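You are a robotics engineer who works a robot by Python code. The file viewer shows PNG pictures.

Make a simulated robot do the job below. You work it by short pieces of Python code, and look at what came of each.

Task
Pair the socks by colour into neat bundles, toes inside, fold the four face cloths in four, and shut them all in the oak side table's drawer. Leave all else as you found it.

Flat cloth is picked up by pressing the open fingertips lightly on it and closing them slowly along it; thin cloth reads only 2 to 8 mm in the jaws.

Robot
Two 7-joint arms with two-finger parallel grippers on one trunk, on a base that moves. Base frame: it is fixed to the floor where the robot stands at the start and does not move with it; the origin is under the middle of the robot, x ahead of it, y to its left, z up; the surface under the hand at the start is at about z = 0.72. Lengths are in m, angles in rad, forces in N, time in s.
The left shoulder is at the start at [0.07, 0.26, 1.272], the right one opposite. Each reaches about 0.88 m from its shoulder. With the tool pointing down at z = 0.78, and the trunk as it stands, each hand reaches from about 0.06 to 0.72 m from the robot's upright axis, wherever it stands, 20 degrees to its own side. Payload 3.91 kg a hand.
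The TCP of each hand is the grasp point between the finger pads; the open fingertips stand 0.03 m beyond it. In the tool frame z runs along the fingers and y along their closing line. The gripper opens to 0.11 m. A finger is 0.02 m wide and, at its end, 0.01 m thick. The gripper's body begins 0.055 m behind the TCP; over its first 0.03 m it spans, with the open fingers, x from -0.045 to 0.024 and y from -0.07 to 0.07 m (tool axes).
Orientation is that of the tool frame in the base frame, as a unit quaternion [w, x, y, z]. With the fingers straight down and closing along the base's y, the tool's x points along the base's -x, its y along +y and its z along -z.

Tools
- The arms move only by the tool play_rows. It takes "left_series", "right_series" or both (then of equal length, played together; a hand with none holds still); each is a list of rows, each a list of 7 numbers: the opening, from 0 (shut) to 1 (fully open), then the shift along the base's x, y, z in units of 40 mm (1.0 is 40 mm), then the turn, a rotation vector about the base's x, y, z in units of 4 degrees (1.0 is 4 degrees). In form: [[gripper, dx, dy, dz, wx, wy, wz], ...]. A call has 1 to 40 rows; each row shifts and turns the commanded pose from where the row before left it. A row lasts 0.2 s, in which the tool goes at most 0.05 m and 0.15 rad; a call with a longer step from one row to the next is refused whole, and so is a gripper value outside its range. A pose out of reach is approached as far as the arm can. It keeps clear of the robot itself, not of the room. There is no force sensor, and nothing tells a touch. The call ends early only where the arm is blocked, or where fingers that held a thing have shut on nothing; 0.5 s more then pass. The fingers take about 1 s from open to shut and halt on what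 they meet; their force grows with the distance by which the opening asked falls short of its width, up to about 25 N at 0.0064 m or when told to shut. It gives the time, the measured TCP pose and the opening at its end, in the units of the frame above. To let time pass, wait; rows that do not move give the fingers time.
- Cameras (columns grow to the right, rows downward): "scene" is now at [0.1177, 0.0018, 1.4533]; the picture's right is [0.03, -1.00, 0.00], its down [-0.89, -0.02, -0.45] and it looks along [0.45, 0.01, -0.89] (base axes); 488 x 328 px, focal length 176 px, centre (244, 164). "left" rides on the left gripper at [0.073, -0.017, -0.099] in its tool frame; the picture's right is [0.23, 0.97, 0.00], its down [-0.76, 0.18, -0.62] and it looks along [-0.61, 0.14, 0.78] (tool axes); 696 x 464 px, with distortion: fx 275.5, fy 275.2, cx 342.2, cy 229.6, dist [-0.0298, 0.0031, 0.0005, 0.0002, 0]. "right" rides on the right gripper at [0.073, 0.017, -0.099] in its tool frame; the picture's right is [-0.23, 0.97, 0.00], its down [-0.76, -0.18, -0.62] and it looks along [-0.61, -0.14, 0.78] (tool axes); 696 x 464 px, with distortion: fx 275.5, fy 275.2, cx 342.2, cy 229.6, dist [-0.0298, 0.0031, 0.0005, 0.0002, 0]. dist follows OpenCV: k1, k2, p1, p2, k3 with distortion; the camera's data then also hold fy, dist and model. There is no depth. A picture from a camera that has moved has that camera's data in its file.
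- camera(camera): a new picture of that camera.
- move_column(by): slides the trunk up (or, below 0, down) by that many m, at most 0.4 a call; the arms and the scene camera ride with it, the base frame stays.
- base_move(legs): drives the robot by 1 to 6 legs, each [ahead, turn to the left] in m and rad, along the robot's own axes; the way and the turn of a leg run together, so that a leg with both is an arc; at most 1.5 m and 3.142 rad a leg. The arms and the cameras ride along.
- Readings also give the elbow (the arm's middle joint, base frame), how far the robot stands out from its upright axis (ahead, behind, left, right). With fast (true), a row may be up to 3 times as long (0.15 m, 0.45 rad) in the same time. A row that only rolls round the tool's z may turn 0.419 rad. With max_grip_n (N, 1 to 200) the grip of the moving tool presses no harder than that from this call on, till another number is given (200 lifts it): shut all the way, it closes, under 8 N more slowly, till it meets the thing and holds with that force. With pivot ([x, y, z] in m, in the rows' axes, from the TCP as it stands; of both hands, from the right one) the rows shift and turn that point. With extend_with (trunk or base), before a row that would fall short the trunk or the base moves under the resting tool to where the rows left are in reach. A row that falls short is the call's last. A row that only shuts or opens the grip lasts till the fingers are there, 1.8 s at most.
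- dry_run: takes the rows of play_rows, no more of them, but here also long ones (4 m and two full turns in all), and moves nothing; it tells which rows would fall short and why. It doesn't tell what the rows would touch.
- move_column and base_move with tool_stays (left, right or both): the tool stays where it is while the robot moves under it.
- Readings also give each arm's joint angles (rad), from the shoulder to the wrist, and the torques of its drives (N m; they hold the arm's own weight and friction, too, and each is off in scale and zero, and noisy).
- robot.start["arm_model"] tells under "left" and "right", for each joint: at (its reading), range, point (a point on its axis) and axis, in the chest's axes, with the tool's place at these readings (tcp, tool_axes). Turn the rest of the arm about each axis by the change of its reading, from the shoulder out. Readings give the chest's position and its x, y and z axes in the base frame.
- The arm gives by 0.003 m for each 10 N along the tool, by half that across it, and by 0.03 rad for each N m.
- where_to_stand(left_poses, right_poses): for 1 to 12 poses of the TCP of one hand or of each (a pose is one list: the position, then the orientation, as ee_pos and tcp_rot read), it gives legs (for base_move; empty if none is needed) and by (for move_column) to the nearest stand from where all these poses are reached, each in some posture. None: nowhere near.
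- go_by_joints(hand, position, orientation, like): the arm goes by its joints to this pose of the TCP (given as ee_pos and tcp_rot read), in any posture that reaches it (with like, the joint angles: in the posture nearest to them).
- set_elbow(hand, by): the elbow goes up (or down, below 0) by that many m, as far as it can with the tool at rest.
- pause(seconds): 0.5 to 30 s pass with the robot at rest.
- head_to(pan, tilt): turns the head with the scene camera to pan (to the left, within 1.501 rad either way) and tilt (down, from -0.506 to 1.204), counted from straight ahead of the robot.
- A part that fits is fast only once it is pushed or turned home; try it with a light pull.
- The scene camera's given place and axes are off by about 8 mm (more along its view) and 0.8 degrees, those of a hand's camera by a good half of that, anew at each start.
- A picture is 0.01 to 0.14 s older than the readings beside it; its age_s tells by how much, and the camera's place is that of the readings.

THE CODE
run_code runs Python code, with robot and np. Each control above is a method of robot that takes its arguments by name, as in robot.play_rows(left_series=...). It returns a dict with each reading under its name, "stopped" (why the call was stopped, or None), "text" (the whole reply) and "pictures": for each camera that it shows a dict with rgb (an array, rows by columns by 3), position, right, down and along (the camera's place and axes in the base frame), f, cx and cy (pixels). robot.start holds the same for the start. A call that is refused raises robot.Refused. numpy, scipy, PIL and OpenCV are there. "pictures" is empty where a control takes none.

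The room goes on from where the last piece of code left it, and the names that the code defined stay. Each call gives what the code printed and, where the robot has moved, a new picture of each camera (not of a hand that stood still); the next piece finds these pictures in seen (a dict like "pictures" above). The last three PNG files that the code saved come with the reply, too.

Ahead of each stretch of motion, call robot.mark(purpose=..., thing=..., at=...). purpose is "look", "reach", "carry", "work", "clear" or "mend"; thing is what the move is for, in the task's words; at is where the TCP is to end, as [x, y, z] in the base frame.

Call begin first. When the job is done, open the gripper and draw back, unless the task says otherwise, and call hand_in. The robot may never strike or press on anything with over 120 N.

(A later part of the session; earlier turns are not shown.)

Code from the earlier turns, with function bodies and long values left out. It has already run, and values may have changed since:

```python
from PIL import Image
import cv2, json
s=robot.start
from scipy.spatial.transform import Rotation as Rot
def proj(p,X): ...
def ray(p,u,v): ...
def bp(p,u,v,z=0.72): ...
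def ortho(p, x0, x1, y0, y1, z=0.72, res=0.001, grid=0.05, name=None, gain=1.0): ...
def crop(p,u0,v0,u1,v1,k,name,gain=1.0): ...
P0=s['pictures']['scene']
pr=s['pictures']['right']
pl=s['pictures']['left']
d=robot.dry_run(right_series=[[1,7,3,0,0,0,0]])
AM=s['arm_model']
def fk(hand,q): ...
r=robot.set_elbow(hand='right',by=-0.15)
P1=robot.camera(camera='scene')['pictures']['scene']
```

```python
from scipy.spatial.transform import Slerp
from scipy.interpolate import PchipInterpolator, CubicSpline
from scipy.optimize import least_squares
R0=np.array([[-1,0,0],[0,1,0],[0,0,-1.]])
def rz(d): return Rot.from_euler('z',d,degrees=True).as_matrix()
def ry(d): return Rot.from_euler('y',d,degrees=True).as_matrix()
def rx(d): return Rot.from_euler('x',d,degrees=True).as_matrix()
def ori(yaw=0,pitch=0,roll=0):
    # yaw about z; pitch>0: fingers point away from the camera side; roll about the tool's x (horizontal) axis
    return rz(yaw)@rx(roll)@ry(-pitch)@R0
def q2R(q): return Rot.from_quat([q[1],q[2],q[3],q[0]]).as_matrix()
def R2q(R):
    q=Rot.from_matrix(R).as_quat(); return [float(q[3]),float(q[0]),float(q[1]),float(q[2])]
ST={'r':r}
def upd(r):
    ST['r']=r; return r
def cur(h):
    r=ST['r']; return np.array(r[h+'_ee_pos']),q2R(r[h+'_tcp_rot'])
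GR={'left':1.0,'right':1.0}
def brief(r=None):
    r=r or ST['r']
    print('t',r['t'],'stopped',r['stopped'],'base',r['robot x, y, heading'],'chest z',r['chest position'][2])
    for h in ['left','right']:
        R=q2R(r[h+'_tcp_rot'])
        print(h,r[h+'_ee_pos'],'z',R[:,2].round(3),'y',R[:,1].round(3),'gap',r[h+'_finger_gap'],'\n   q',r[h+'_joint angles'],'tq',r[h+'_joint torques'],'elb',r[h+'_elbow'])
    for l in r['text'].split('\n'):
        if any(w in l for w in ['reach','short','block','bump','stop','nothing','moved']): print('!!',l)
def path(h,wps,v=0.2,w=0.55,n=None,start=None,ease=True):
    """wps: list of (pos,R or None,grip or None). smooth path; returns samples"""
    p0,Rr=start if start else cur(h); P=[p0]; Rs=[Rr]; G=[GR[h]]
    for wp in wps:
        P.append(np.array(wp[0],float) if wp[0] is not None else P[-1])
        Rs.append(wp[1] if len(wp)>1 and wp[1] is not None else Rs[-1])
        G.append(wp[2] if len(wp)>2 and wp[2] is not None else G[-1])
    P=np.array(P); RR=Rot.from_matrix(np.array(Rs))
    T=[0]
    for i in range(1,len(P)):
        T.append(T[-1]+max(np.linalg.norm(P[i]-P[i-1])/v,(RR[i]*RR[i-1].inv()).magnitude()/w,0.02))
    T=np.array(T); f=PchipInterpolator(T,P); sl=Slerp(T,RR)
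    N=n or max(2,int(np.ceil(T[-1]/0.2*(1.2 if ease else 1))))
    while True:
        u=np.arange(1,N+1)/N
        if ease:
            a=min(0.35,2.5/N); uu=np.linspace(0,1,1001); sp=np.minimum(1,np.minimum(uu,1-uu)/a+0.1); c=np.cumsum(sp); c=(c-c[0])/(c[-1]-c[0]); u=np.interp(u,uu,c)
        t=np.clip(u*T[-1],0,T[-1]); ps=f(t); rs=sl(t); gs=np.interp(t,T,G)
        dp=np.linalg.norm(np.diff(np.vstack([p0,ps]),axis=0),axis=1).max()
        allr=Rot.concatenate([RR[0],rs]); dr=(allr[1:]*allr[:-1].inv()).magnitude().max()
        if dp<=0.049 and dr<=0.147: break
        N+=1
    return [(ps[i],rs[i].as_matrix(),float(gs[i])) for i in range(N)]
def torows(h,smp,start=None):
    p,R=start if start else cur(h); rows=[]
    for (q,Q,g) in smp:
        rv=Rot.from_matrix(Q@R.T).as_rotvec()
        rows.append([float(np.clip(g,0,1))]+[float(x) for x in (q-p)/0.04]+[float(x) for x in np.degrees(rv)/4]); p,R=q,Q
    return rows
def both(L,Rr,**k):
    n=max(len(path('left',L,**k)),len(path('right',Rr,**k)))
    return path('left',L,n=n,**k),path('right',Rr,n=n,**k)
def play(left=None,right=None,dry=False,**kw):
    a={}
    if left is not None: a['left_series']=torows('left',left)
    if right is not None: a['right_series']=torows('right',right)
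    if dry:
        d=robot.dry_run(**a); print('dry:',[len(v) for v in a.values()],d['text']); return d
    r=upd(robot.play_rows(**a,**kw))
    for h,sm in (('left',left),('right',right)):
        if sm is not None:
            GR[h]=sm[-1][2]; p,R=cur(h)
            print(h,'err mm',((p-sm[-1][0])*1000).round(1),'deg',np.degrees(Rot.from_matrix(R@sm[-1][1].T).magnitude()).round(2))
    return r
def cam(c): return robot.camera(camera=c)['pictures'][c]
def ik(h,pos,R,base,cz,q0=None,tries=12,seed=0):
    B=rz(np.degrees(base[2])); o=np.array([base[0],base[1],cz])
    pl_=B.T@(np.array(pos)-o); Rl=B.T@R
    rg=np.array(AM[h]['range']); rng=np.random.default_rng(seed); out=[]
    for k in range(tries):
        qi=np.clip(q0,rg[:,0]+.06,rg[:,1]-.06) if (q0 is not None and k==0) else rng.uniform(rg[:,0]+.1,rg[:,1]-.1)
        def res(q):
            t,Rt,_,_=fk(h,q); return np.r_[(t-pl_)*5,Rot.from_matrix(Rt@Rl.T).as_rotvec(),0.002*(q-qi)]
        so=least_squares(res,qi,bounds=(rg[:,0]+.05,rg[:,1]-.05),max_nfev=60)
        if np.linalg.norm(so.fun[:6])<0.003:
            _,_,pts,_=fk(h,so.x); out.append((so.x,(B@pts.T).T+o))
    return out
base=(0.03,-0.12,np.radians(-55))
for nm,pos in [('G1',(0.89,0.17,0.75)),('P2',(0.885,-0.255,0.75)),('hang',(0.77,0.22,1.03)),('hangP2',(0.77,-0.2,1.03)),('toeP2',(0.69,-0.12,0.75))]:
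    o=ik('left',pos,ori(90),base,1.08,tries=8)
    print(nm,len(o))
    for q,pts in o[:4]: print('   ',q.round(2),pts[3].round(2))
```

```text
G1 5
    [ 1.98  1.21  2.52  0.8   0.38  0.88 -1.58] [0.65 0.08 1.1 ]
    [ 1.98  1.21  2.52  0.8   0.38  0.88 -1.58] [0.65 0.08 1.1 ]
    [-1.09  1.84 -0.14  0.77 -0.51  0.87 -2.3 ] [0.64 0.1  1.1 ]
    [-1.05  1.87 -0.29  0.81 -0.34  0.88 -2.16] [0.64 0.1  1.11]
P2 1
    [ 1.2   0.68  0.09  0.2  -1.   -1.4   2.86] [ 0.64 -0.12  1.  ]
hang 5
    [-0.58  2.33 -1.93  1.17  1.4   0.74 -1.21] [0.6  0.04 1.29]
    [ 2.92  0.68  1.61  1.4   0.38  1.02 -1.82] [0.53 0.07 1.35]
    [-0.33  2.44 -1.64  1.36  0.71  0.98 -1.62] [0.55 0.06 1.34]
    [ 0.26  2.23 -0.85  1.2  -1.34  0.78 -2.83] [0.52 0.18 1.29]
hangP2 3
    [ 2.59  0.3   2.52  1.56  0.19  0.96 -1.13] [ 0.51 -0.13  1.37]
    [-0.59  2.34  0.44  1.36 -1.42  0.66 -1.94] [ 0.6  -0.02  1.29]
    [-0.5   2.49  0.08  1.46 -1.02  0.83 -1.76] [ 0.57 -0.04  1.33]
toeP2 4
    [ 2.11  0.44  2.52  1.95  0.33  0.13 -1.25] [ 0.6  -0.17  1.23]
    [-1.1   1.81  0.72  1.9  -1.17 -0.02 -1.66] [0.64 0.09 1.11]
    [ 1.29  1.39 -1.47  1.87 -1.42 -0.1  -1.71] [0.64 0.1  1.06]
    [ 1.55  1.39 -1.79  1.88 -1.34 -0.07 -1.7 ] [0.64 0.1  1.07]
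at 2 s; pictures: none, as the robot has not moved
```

```python
for base,cz in [((0.03,-0.12,np.radians(-55)),1.08),((0.03,-0.15,np.radians(-48)),1.08)]:
  print(base,cz)
  for nm,pos,R in [('G1',(0.89,0.17,0.75),ori(90)),('G2',(0.89,-0.11,0.75),ori(90)),('P2',(0.885,-0.255,0.75),ori(90)),('hang',(0.77,0.22,1.03),ori(90,0,25)),('hangP2',(0.77,-0.2,1.03),ori(90,0,25)),('toeP2',(0.69,-0.12,0.75),ori(30)),('toeG2',(0.69,0.02,0.75),ori(30))]:
    o=ik('left',pos,R,base,cz,q0=np.array([0.8,0.8,0.3,0.9,0,-1.7,1.0]),tries=1)
    print(nm,[(q.round(2),pts[3].round(2)) for q,pts in o])
print(ori(90,0,25)[:,2])
# wall / table corner from pictures
print(bp(P0,193.5,90.5),bp(P0,170,170), bp(pl,521,281))
```

```text
(0.03, -0.12, np.float64(-0.9599310885968813)) 1.08
G1 [(array([ 0.42,  0.92,  0.98,  0.82,  0.28, -1.82,  1.03]), array([0.6 , 0.07, 0.9 ]))]
G2 [(array([ 0.69,  0.63,  0.45,  1.01,  0.4 , -1.93,  1.41]), array([ 0.6 , -0.07,  0.87]))]
P2 [(array([ 0.94,  0.49,  0.23,  0.75,  0.42, -1.78,  1.59]), array([ 0.6 , -0.16,  0.91]))]
hang []
hangP2 []
toeP2 []
toeG2 []
(0.03, -0.15, np.float64(-0.8377580409572782)) 1.08
G1 [(array([ 0.62,  0.9 ,  0.78,  0.71,  0.22, -1.75,  1.08]), array([0.6 , 0.07, 0.92]))]
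G2 [(array([ 0.8 ,  0.56,  0.34,  0.92,  0.36, -1.87,  1.42]), array([ 0.59, -0.07,  0.88]))]
P2 [(array([ 1.04,  0.4 ,  0.17,  0.62,  0.36, -1.71,  1.62]), array([ 0.59, -0.16,  0.93]))]
hang []
hangP2 []
toeP2 []
toeG2 []
[-4.22618262e-01  9.38401050e-17 -9.06307787e-01]
[0.96494993 0.32276228 0.72      ] [0.44672196 0.35028292 0.72      ] [0.34984198 0.36973714 0.72      ]
at 2 s; pictures: none, as the robot has not moved
```

```python
robot.mark(purpose="look",thing="floor beside the tables",at=[0.502,-0.1186,0.7779])
r=upd(robot.head_to(pan=-1.5,tilt=0.5))
P2=cam('scene')
Image.fromarray(P2['rgb']).resize((1464,984),Image.LANCZOS).save('a.png')
print(P2['position'])
```

```text
[ 0.0575 -0.0999  1.5052]
at 4 s; pictures: scene, a.png
```

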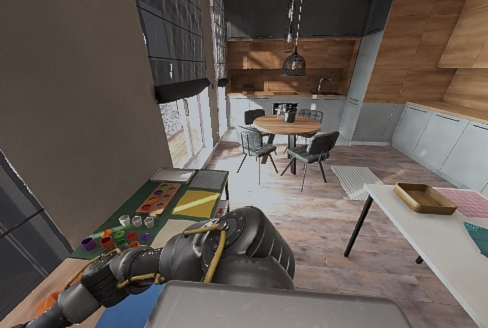

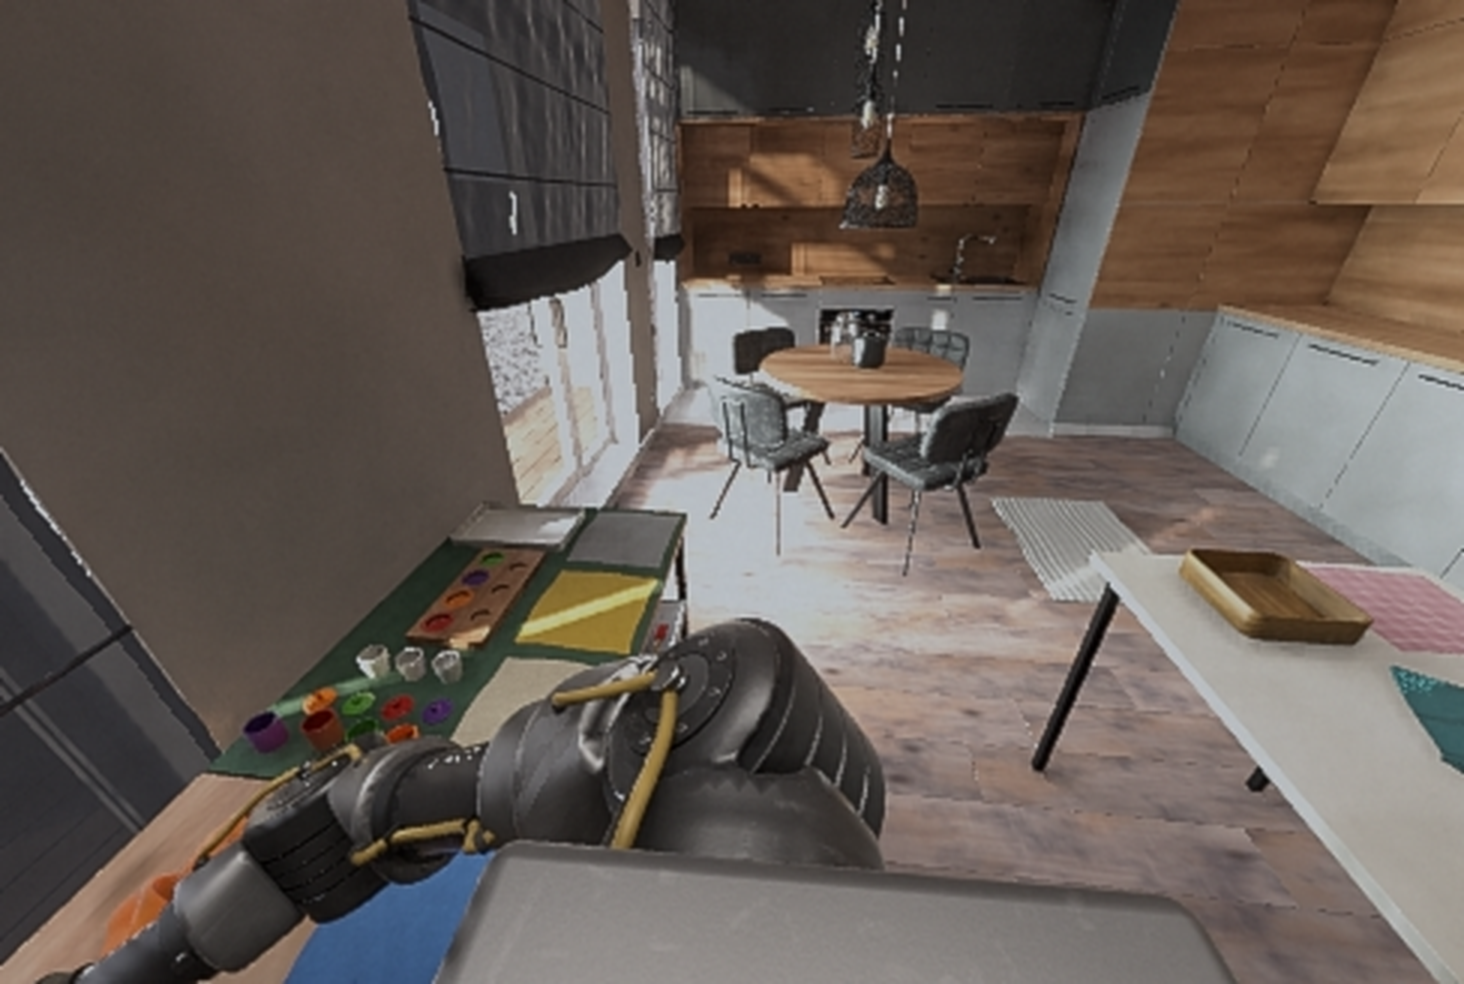

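```python
print(bp(P2,1040/3,770/3,0.0),bp(P2,1255/3,788/3,0.0))
for z in (0.72,0.75): print(bp(P2,1093/3,556/3,z),bp(P2,1445/3,975/3,z))
ortho(P2,-1.6,1.0,-2.0,0.0,res=0.002,grid=0.2,name='a.png')
crop(P2,350,170,488,328,7,'b.png')
crop(P2,60,155,240,270,8,'c.png',1.3)
```

```text
[-0.80087956 -1.16522085  0.        ] [-1.40618795 -1.15319914  0.        ]
[-0.77816877 -1.26360934  0.72      ] [-0.7483045  -0.42846221  0.72      ]
[-0.74624052 -1.2191477   0.75      ] [-0.71751726 -0.41590889  0.75      ]
at 4 s; pictures: a.png, b.png, c.png
```

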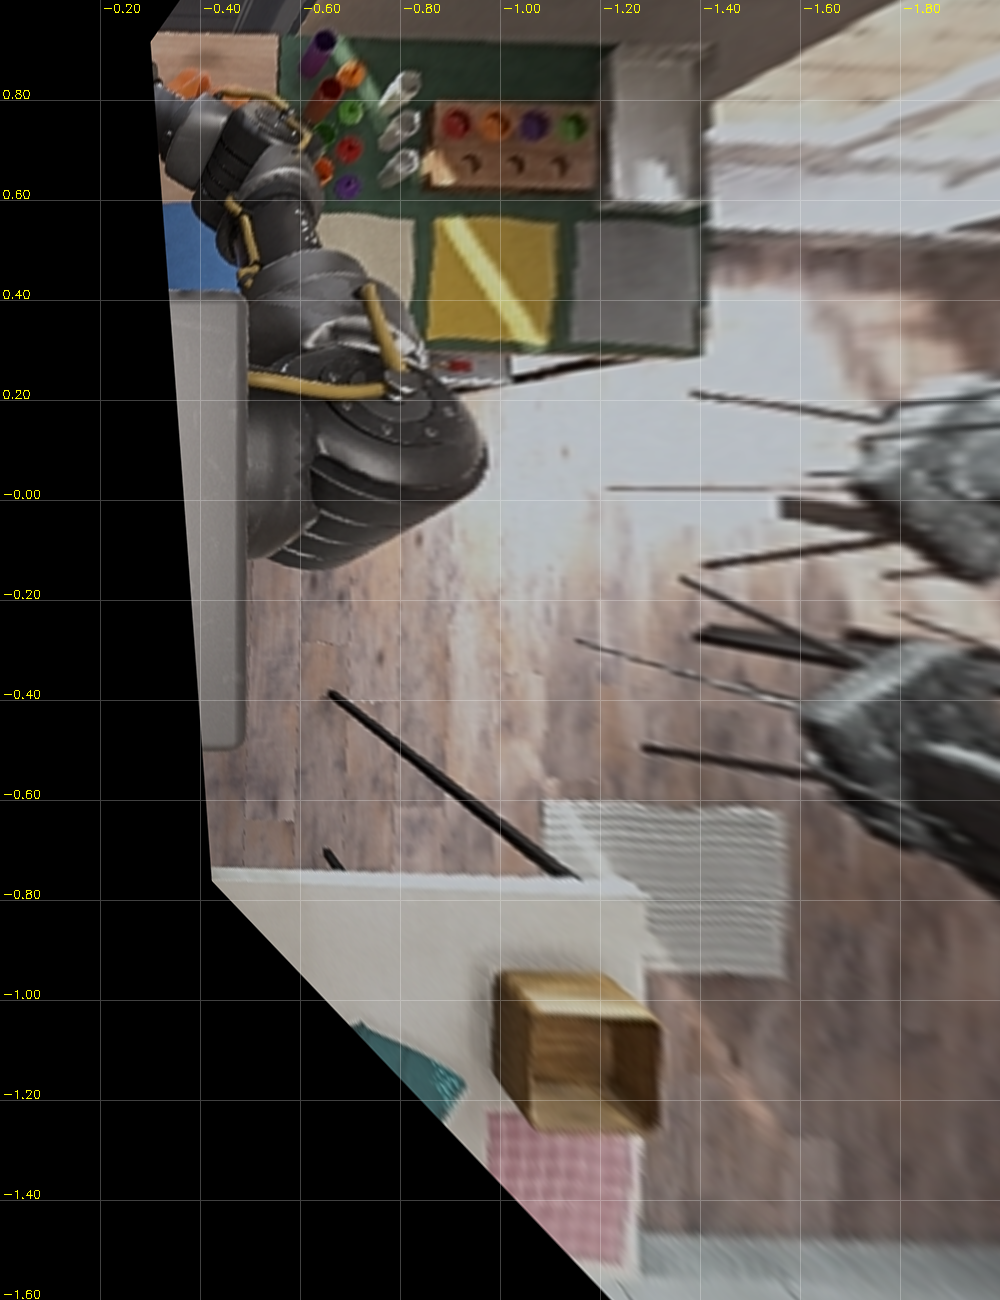

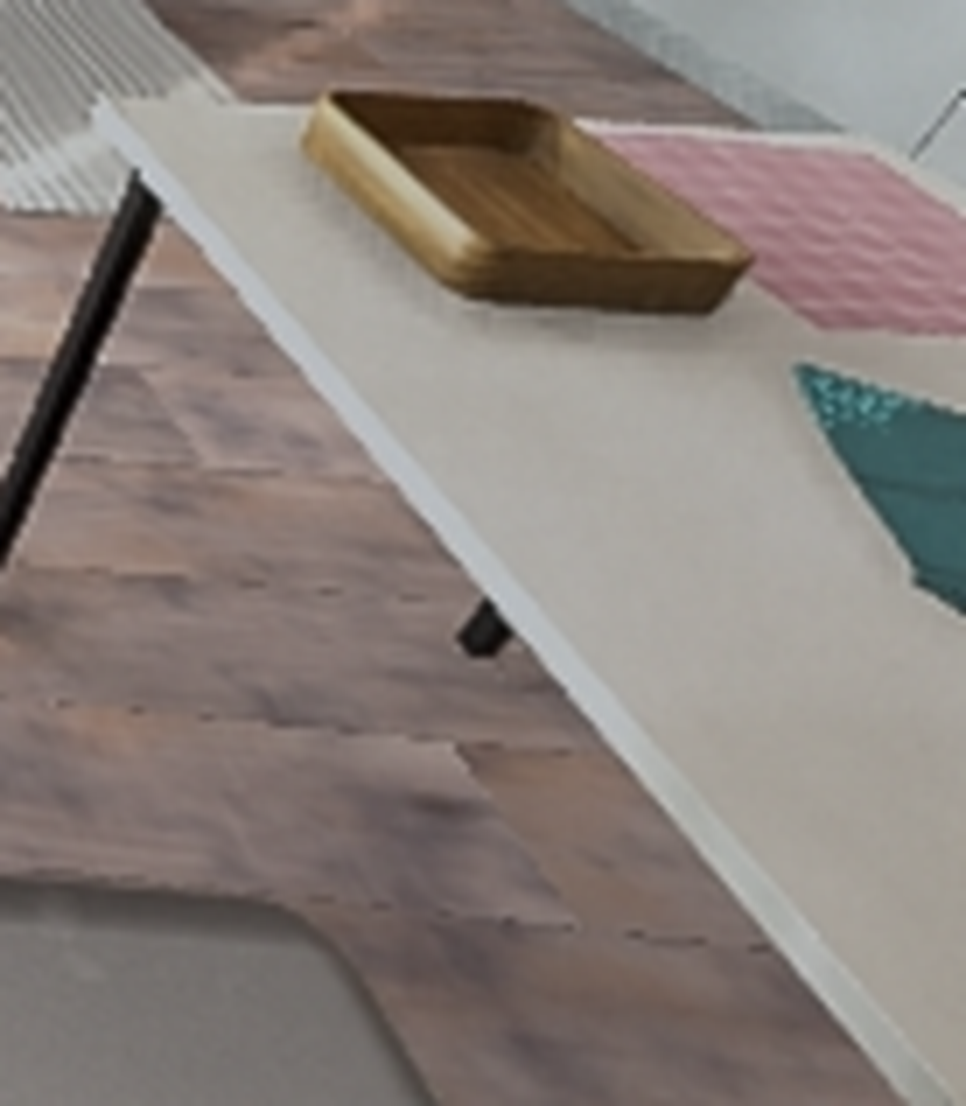

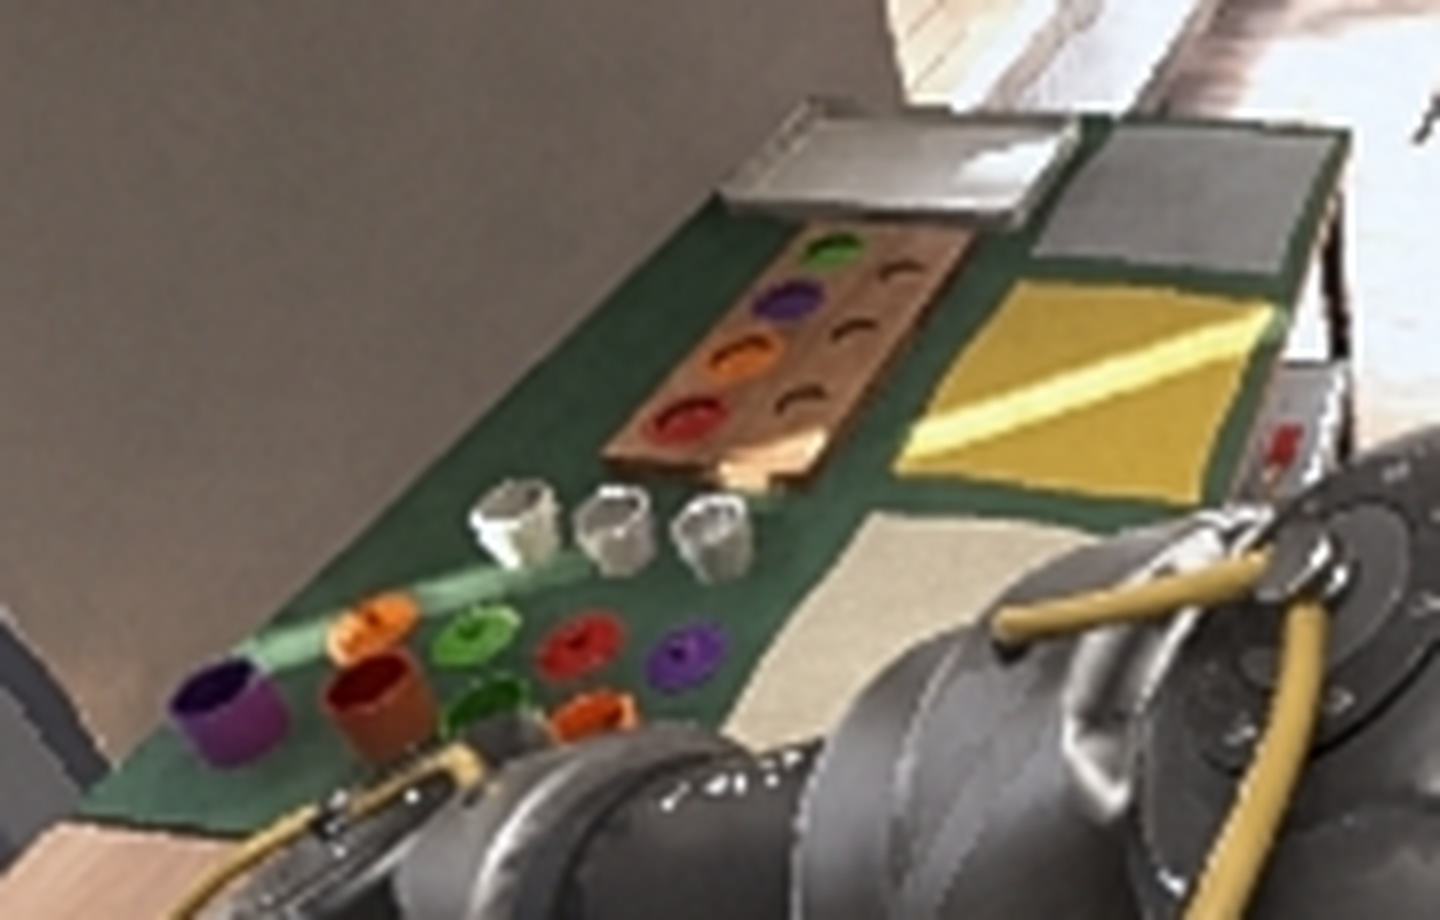

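```python
BASE=(0.03,-0.15,-48)
def w2r(p,R,base=BASE):
    B=rz(base[2]); return B.T@(np.array(p)-np.array([base[0],base[1],0])),B.T@R
po,Ro=w2r([0.47,-0.44,0.91+0.15],ori(42,52))
print(po)
L,Rr=both([([0.31,0.225,0.85],ori(0,8)),([0.40,0.20,1.05],ori(5,30))],[([0.50,-0.10,0.86],ori(8,10)),(po,Ro)])
play(L,Rr,dry=True)
o=ik('right',po,Ro,(0,0,0),1.272,tries=10)
for q,pts in o: print(q.round(2),pts[3].round(2))
```

```text
[0.50992947 0.13293585 1.06      ]
dry: [20, 20] left hand would fall short: row 1, 2, 3, 4, 5, 6, 7, 8, 9, 10, 11, 12, 13, 14, 15, 16, 17, 18, 19, 20 (row 1: the arm would meet the robot's body; short by 0.005 m and 0.0 rad; the last pose is in reach with the trunk moved by 0.1 m; with extend_with the robot looks for a place from which the rows are in reach)
[ 1.84  0.07 -2.23  1.66  0.    0.13  1.74] [ 0.44 -0.26  1.35]
[ 1.05  0.03 -0.82  1.52 -1.33 -0.28  1.08] [ 0.41 -0.25  1.1 ]
[ 1.14  0.1  -0.99  1.55 -1.18 -0.18  1.15] [ 0.42 -0.27  1.13]
at 4 s; pictures: scene
```

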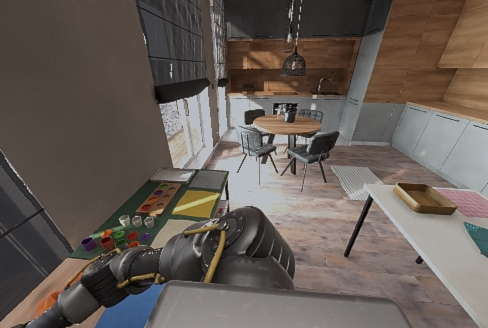

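```python
for wps in ([([0.311,0.2324,0.77],ori(0,0)),([0.36,0.2324,0.83],ori(0,10)),([0.46,0.22,1.03],ori(0,40))],
            [([0.314,0.2324,0.765],ori(0,3)),([0.39,0.2324,0.82],ori(0,15)),([0.50,0.21,1.03],ori(0,40))],
            [([0.309,0.2324,0.79],ori(0,0))]):
    play(left=path('left',wps),dry=True)
for pos,R in [([0.46,0.22,1.03],ori(0,40)),([0.50,0.21,1.03],ori(0,40)),([0.36,0.2324,0.83],ori(0,10))]:
    for q,pts in ik('left',pos,R,(0,0,0),1.272,q0=np.array(r['left_joint angles']),tries=1): print(q.round(2),pts[3].round(2))
```

```text
dry: [10] left hand would fall short: row 1, 2, 3, 4, 5, 6, 7, 8, 9, 10 (row 1: the arm would meet the robot's body; short by 0.013 m and 0.0 rad; another posture of the arm reaches the last pose; with extend_with the robot looks for a place from which the rows are in reach)
dry: [11] every row is in reach
dry: [2] left hand would fall short: row 1, 2 (row 1: the arm would meet the robot's body; short by 0.021 m and 0.0 rad; the last pose is in reach with the trunk moved by 0.05 m; with extend_with the robot looks for a place from which the rows are in reach)
[ 0.29 -0.22  0.09  2.36 -0.45 -1.96  0.25] [0.2  0.18 0.93]
[-0.14  0.08 -0.17  2.23  0.06 -1.91  0.12] [0.05 0.28 0.89]
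at 4 s; pictures: scene
```

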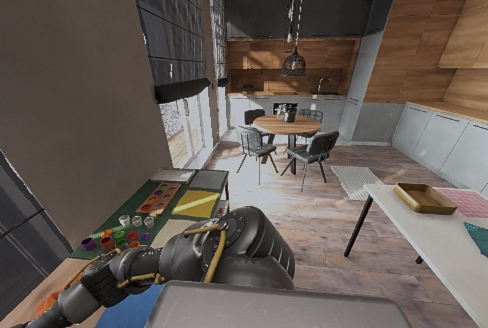

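```python
L,Rr=both([([0.314,0.2324,0.765],ori(0,4)),([0.40,0.228,0.82],ori(0,22))],[([0.50,-0.10,0.86],ori(8,10)),(po,Ro)])
d=play(L,Rr,dry=True)
if 'every row' in d['text']:
    robot.mark(purpose="reach",thing="socks",at=[0.40,0.228,0.82])
    play(L,Rr); brief()
```

```text
dry: [20, 20] every row is in reach
left err mm [-0.4 -0.1  0.1] deg 0.25
right err mm [-0.5  0.3  0.2] deg 0.18
t 8.3 stopped None base [0.0015, 0.0031, -0.002] chest z 1.2717
left [0.3996, 0.2279, 0.8201] z [ 0.373  0.004 -0.928] y [-0.001  1.     0.004] gap 0.1099 
   q [-0.145, 0.145, -0.232, 2.176, 0.035, -1.634, 0.237] tq [5.27, 0.21, 1.47, 7.04, 0.2, 0.35, -0.13] elb [0.046, 0.308, 0.896]
right [0.5094, 0.1332, 1.0602] z [-0.003  0.788 -0.616] y [-1.    -0.003  0.002] gap 0.1099 
   q [1.4, 0.192, -1.461, 1.623, -0.763, 0.01, 1.354] tq [19.83, 1.39, 10.45, 2.85, 1.83, -0.18, 0.01] elb [0.442, -0.302, 1.211]
at 8 s; pictures: scene, right, left
```

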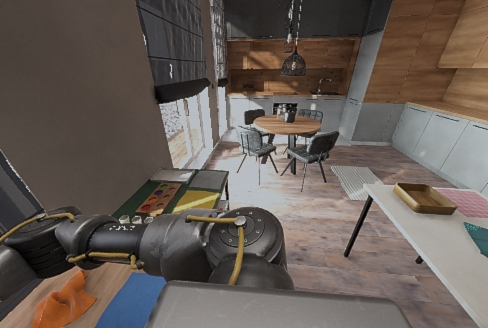

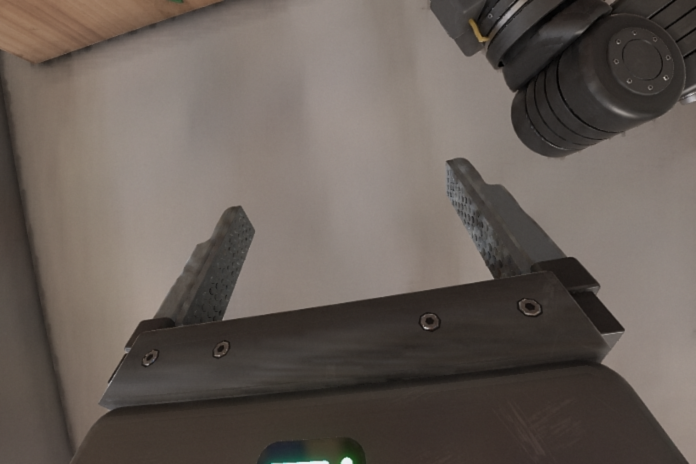

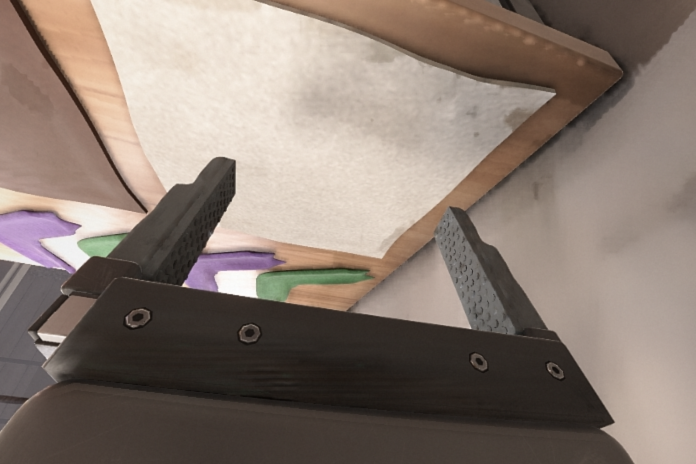

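```python
def tri(obs):
    A=np.zeros((3,3)); b=np.zeros(3)
    for p,u,v in obs:
        d=ray(p,u,v); M=np.eye(3)-np.outer(d,d); A+=M; b+=M@p['position']
    X=np.linalg.solve(A,b)
    return X,[np.round(proj(p,X)[0]-[u,v],1) for p,u,v in obs]
pl2=seen['left']; P3=seen['scene']
print(tri([(pl,521,281),(pl2,623,74)]))
print(bp(pl2,623,74),bp(pl2,556,93,0.724),bp(pl2,381,259,0.724),bp(pl2,370,276,0.724))
crop(P3,10,250,190,328,8,'a.png',1.4)
ortho(pl2,0.3,1.0,-0.3,0.45,z=0.722,name='b.png',res=0.0008)
crop(pl2,250,0,696,320,3,'c.png')
```

```text
(array([0.34556195, 0.3646555 , 0.72491769]), [array([1. , 0.3]), array([-1.3, -0.3])])
[0.34706698 0.37030786 0.72      ] [0.36518315 0.34185022 0.724     ] [0.62799606 0.32460367 0.724     ] [0.69675511 0.33017038 0.724     ]
at 8 s; pictures: a.png, b.png, c.png
```

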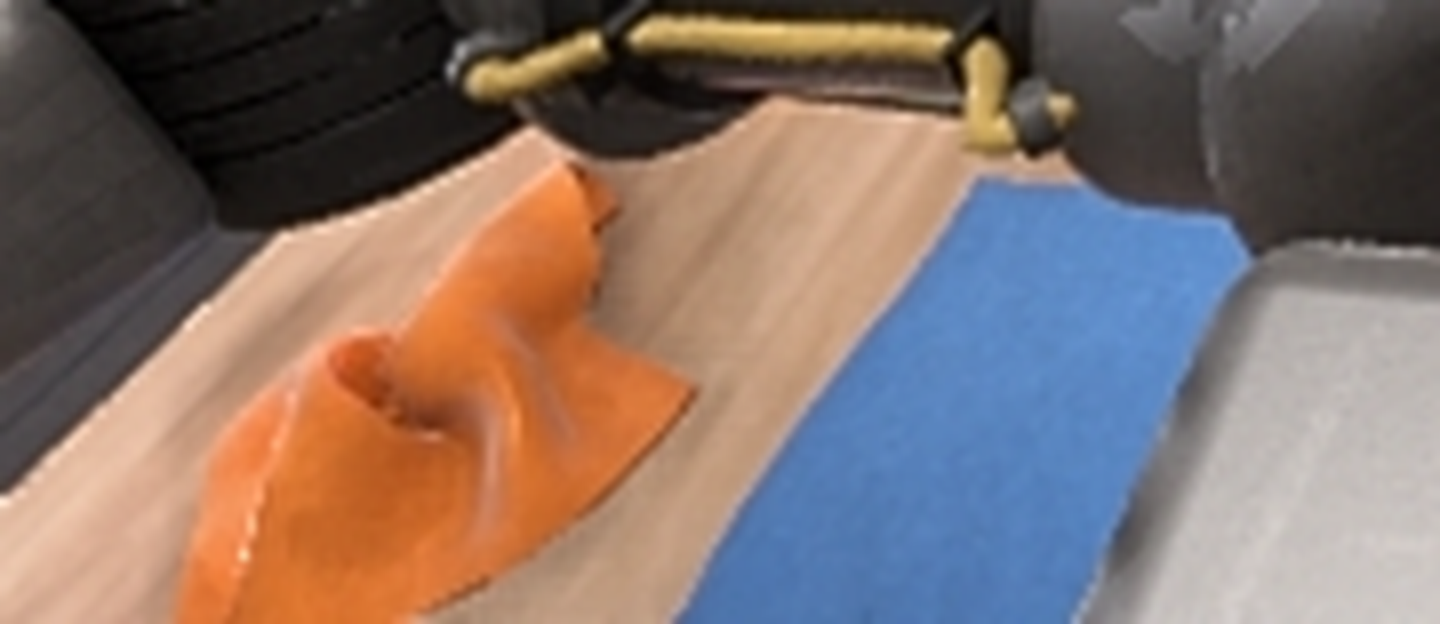

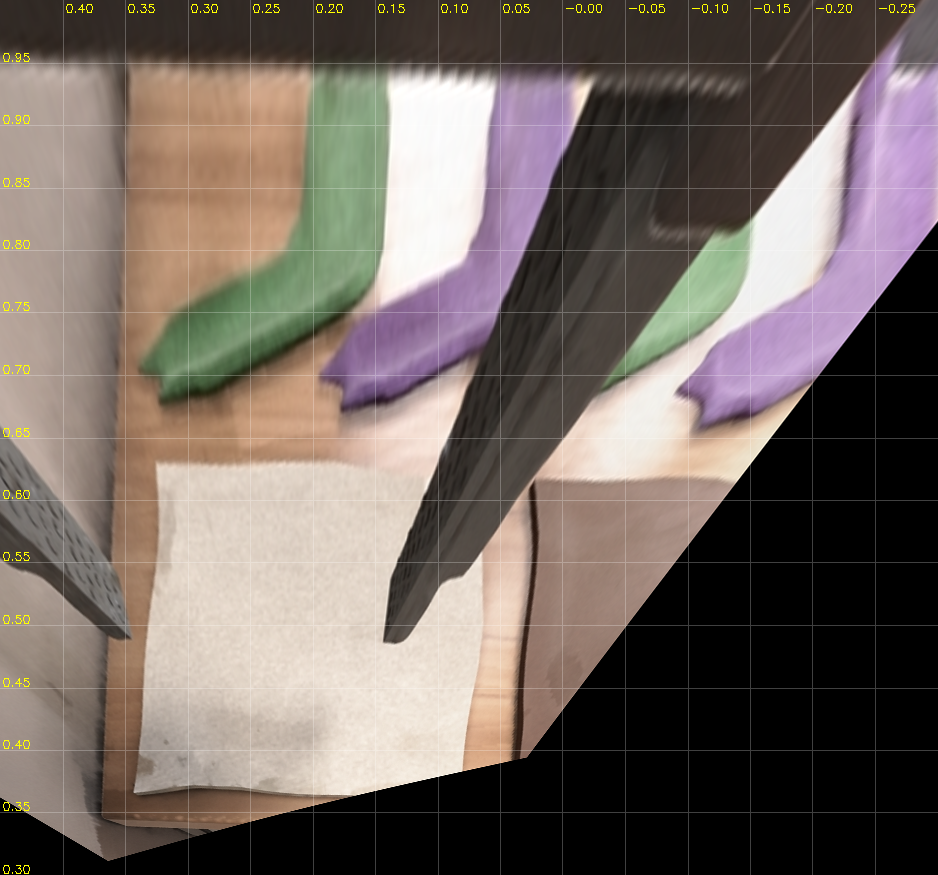

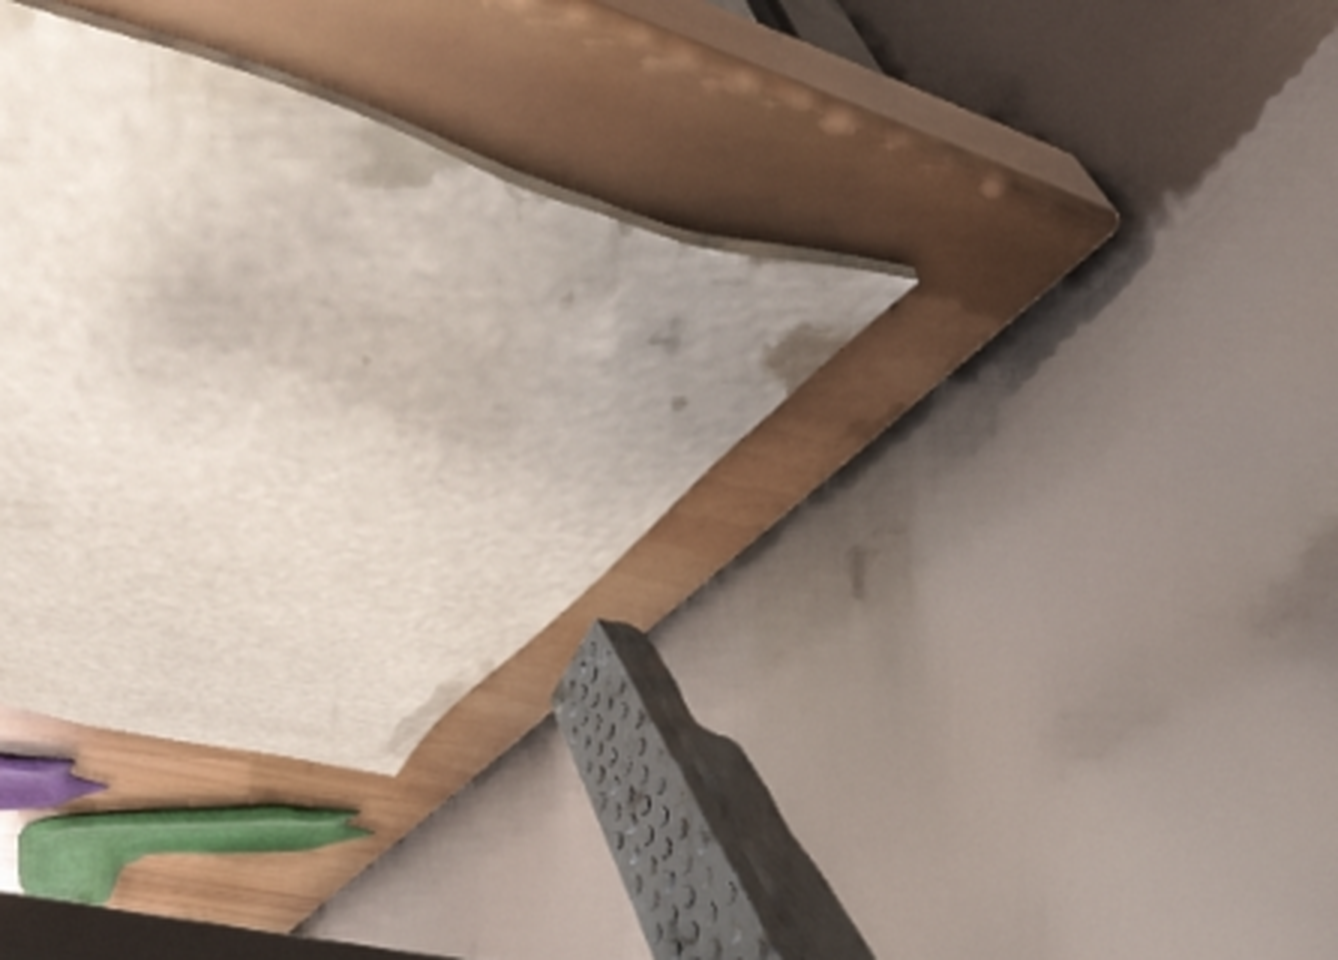

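```python
robot.mark(purpose="reach",thing="purple sock",at=[0.47,-0.29,0.82])
r=upd(robot.base_move(legs=[[0,-1.416],[0.155,0],[0,0.58]])); brief(); print(r['stands out'])
```

```text
t 14.9 stopped None base [0.0216, -0.1586, -0.867] chest z 1.2717
left [0.4552, -0.315, 0.82] z [ 0.24  -0.283 -0.929] y [ 0.759  0.651 -0.003] gap 0.1099 
   q [-0.148, 0.127, -0.213, 2.175, 0.044, -1.63, 0.206] tq [5.98, 1.24, 1.17, 6.9, 0.05, 0.28, -0.03] elb [0.28, 0.003, 0.895]
right [0.4539, -0.4601, 1.06] z [ 0.599  0.512 -0.616] y [-0.65   0.76   0.001] gap 0.1099 
   q [1.398, 0.192, -1.459, 1.623, -0.763, 0.007, 1.354] tq [19.83, 0.64, 10.7, 2.25, 1.79, -0.03, -0.06] elb [0.08, -0.691, 1.21]
[0.58, 0.28, 0.36, 0.36]
at 15 s; pictures: scene, right, left
```

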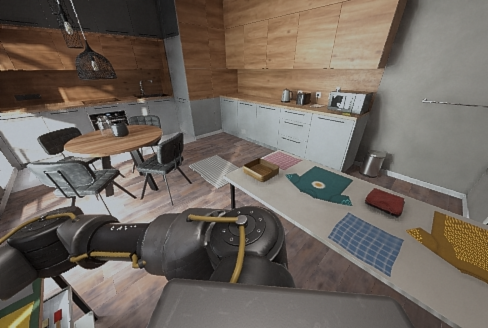

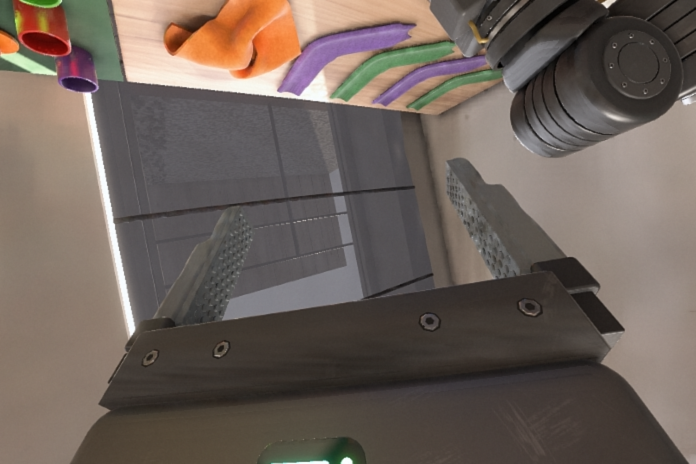

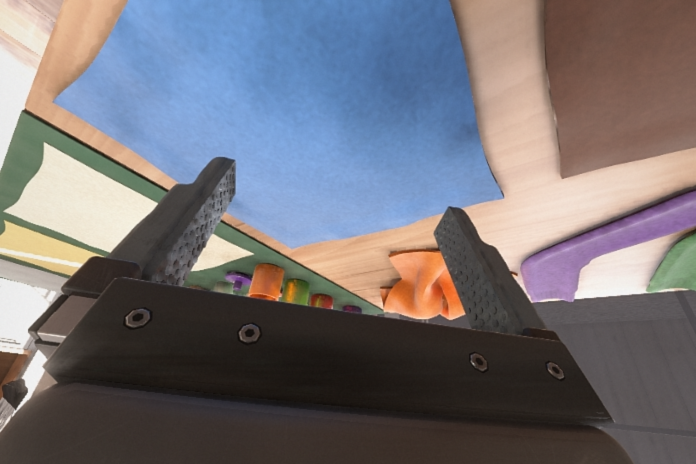

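```python
P4=seen['scene']; pl3=seen['left']; pr3=seen['right']
crop(P4,220,140,488,300,6,'a.png',1.1)
ortho(pl3,0.3,1.0,-0.9,0.0,z=0.722,name='b.png',res=0.0008)
ortho(pr3,0.6,1.05,-0.7,0.45,z=0.725,name='c.png',res=0.0008)
```

```text
at 15 s; pictures: a.png, b.png, c.png
```

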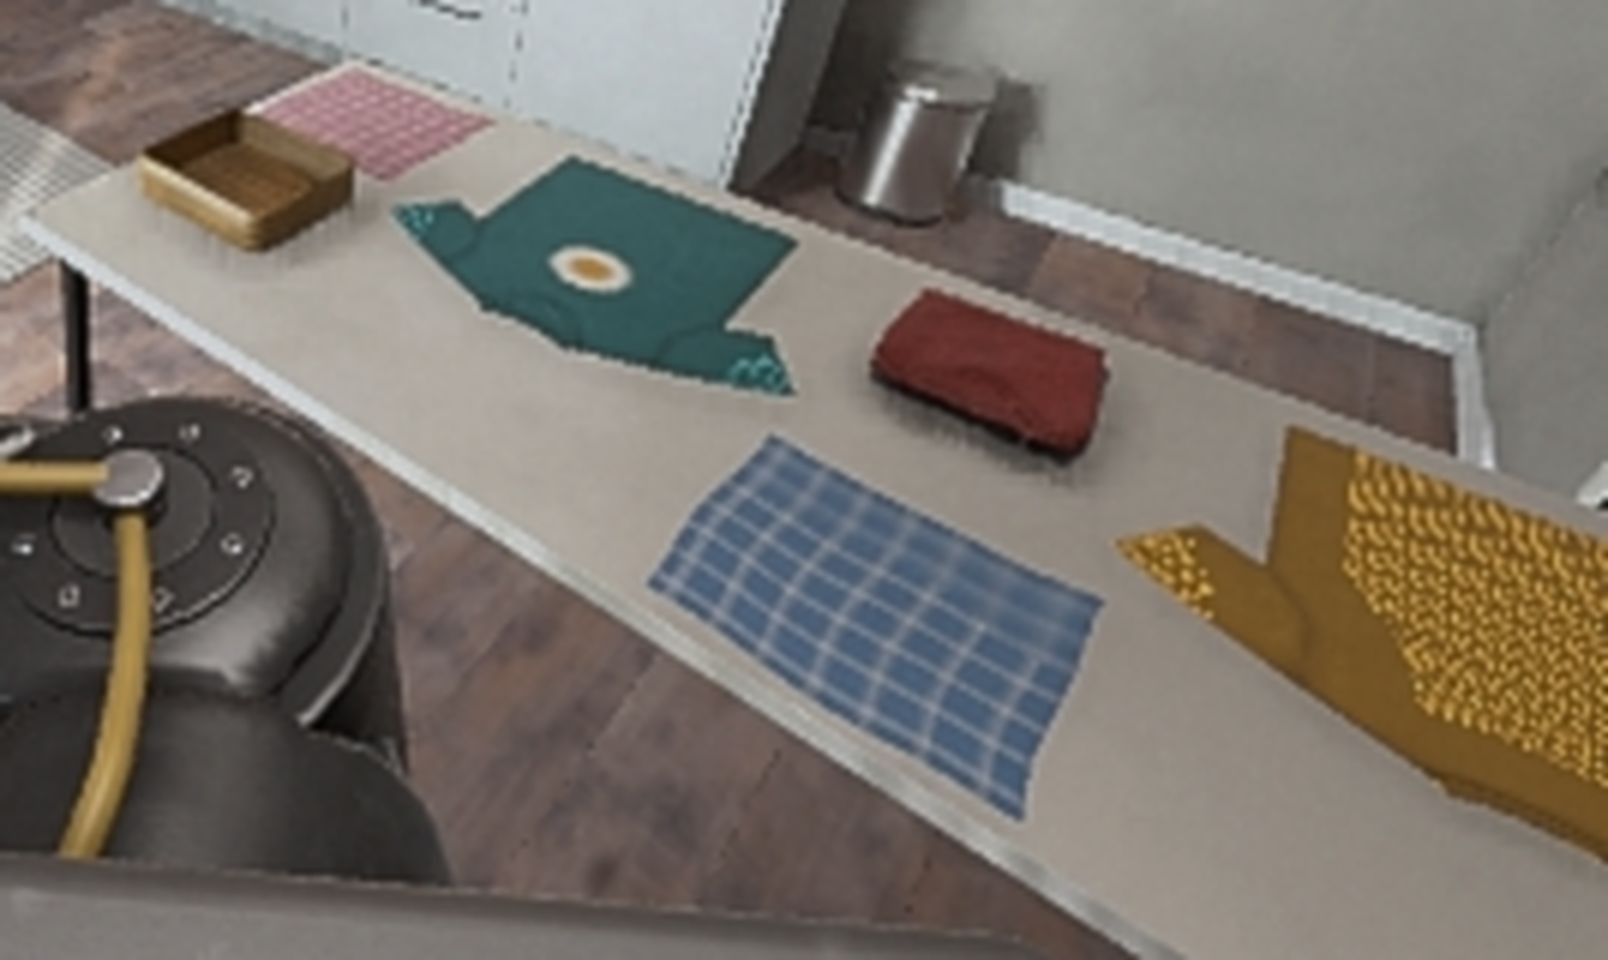

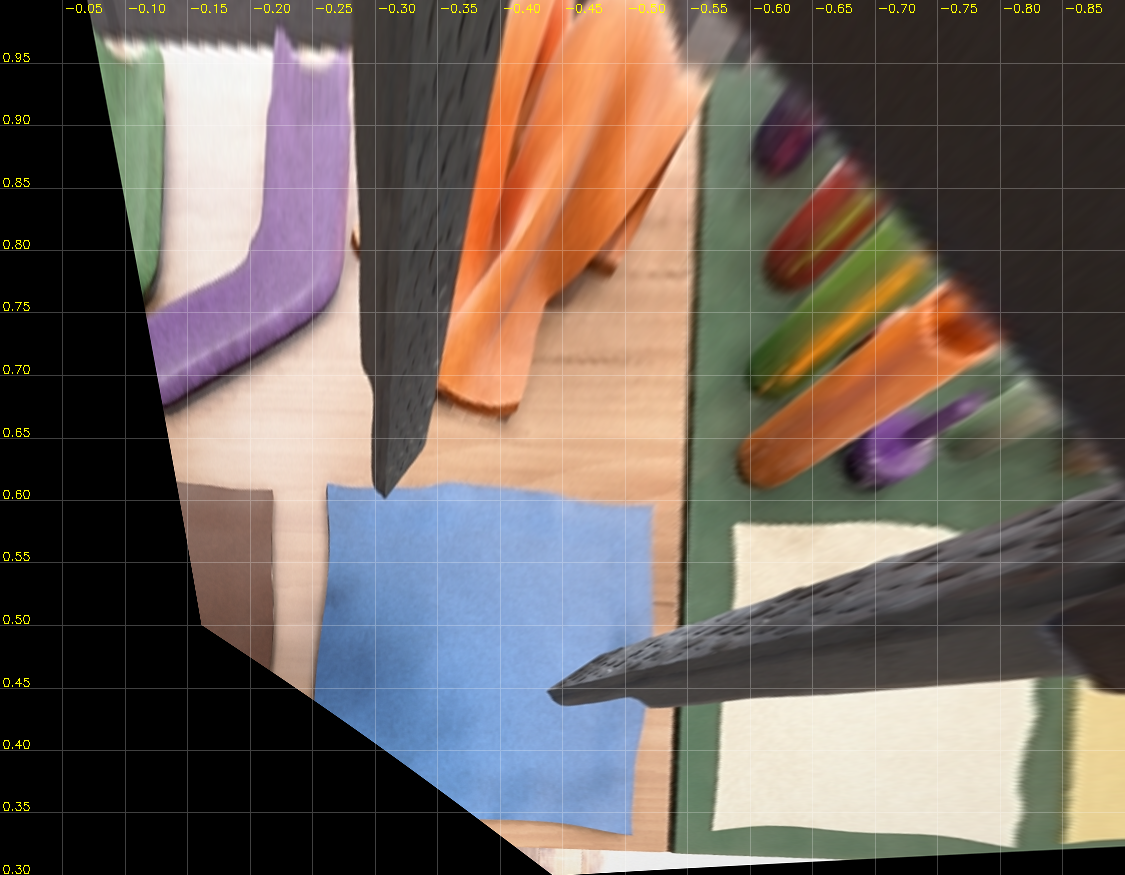

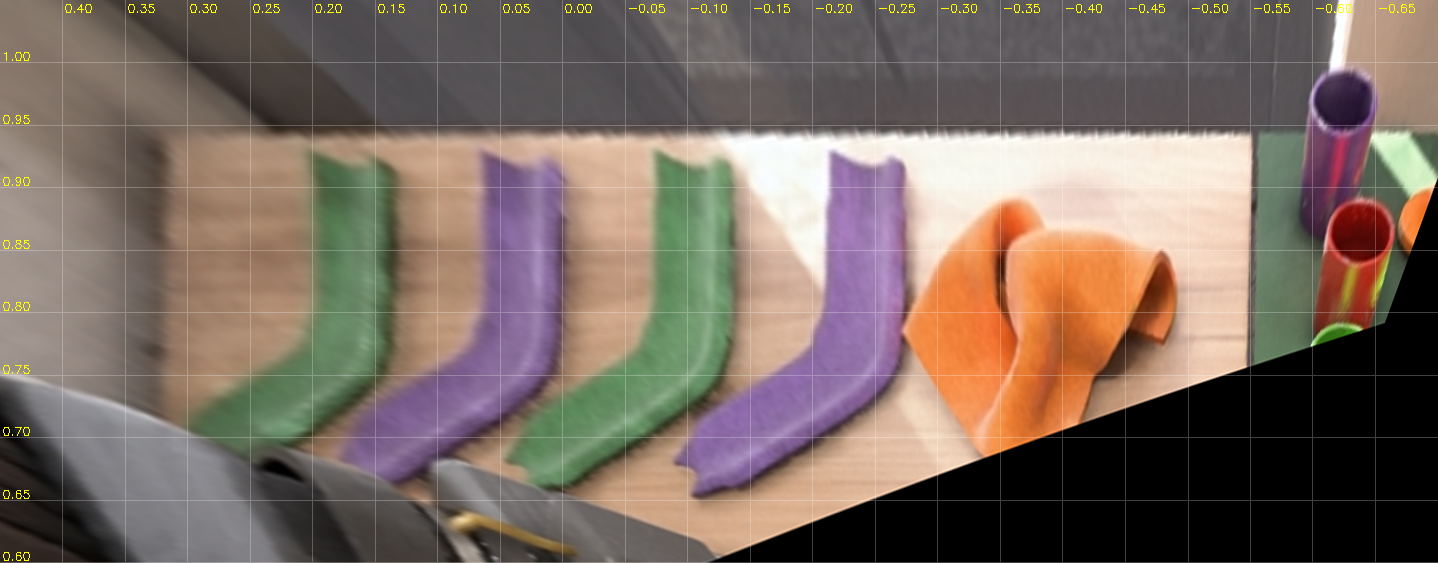

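```python
def hp(p,u0,v0,u1,v1,k=4,g=8):
    a=p['rgb'][v0:v1,u0:u1].astype(np.float32).mean(2); b=cv2.GaussianBlur(a,(0,0),5)
    o=np.clip(128+(a/b-1)*128*g,0,255).astype(np.uint8)
    return cv2.resize(o,None,fx=k,fy=k,interpolation=cv2.INTER_CUBIC)
t=[hp(pl2,240,40,420,200),hp(pl3,240,20,420,180),hp(pr,240,20,420,180),hp(pl3,0,130,180,290)]
Image.fromarray(np.vstack([np.hstack(t[:2]),np.hstack(t[2:])])).save('a.png')
crop(pr3,150,0,430,110,5,'b.png')
crop(pl3,360,170,696,330,4,'c.png')
```

```text
at 15 s; pictures: a.png, b.png, c.png
```

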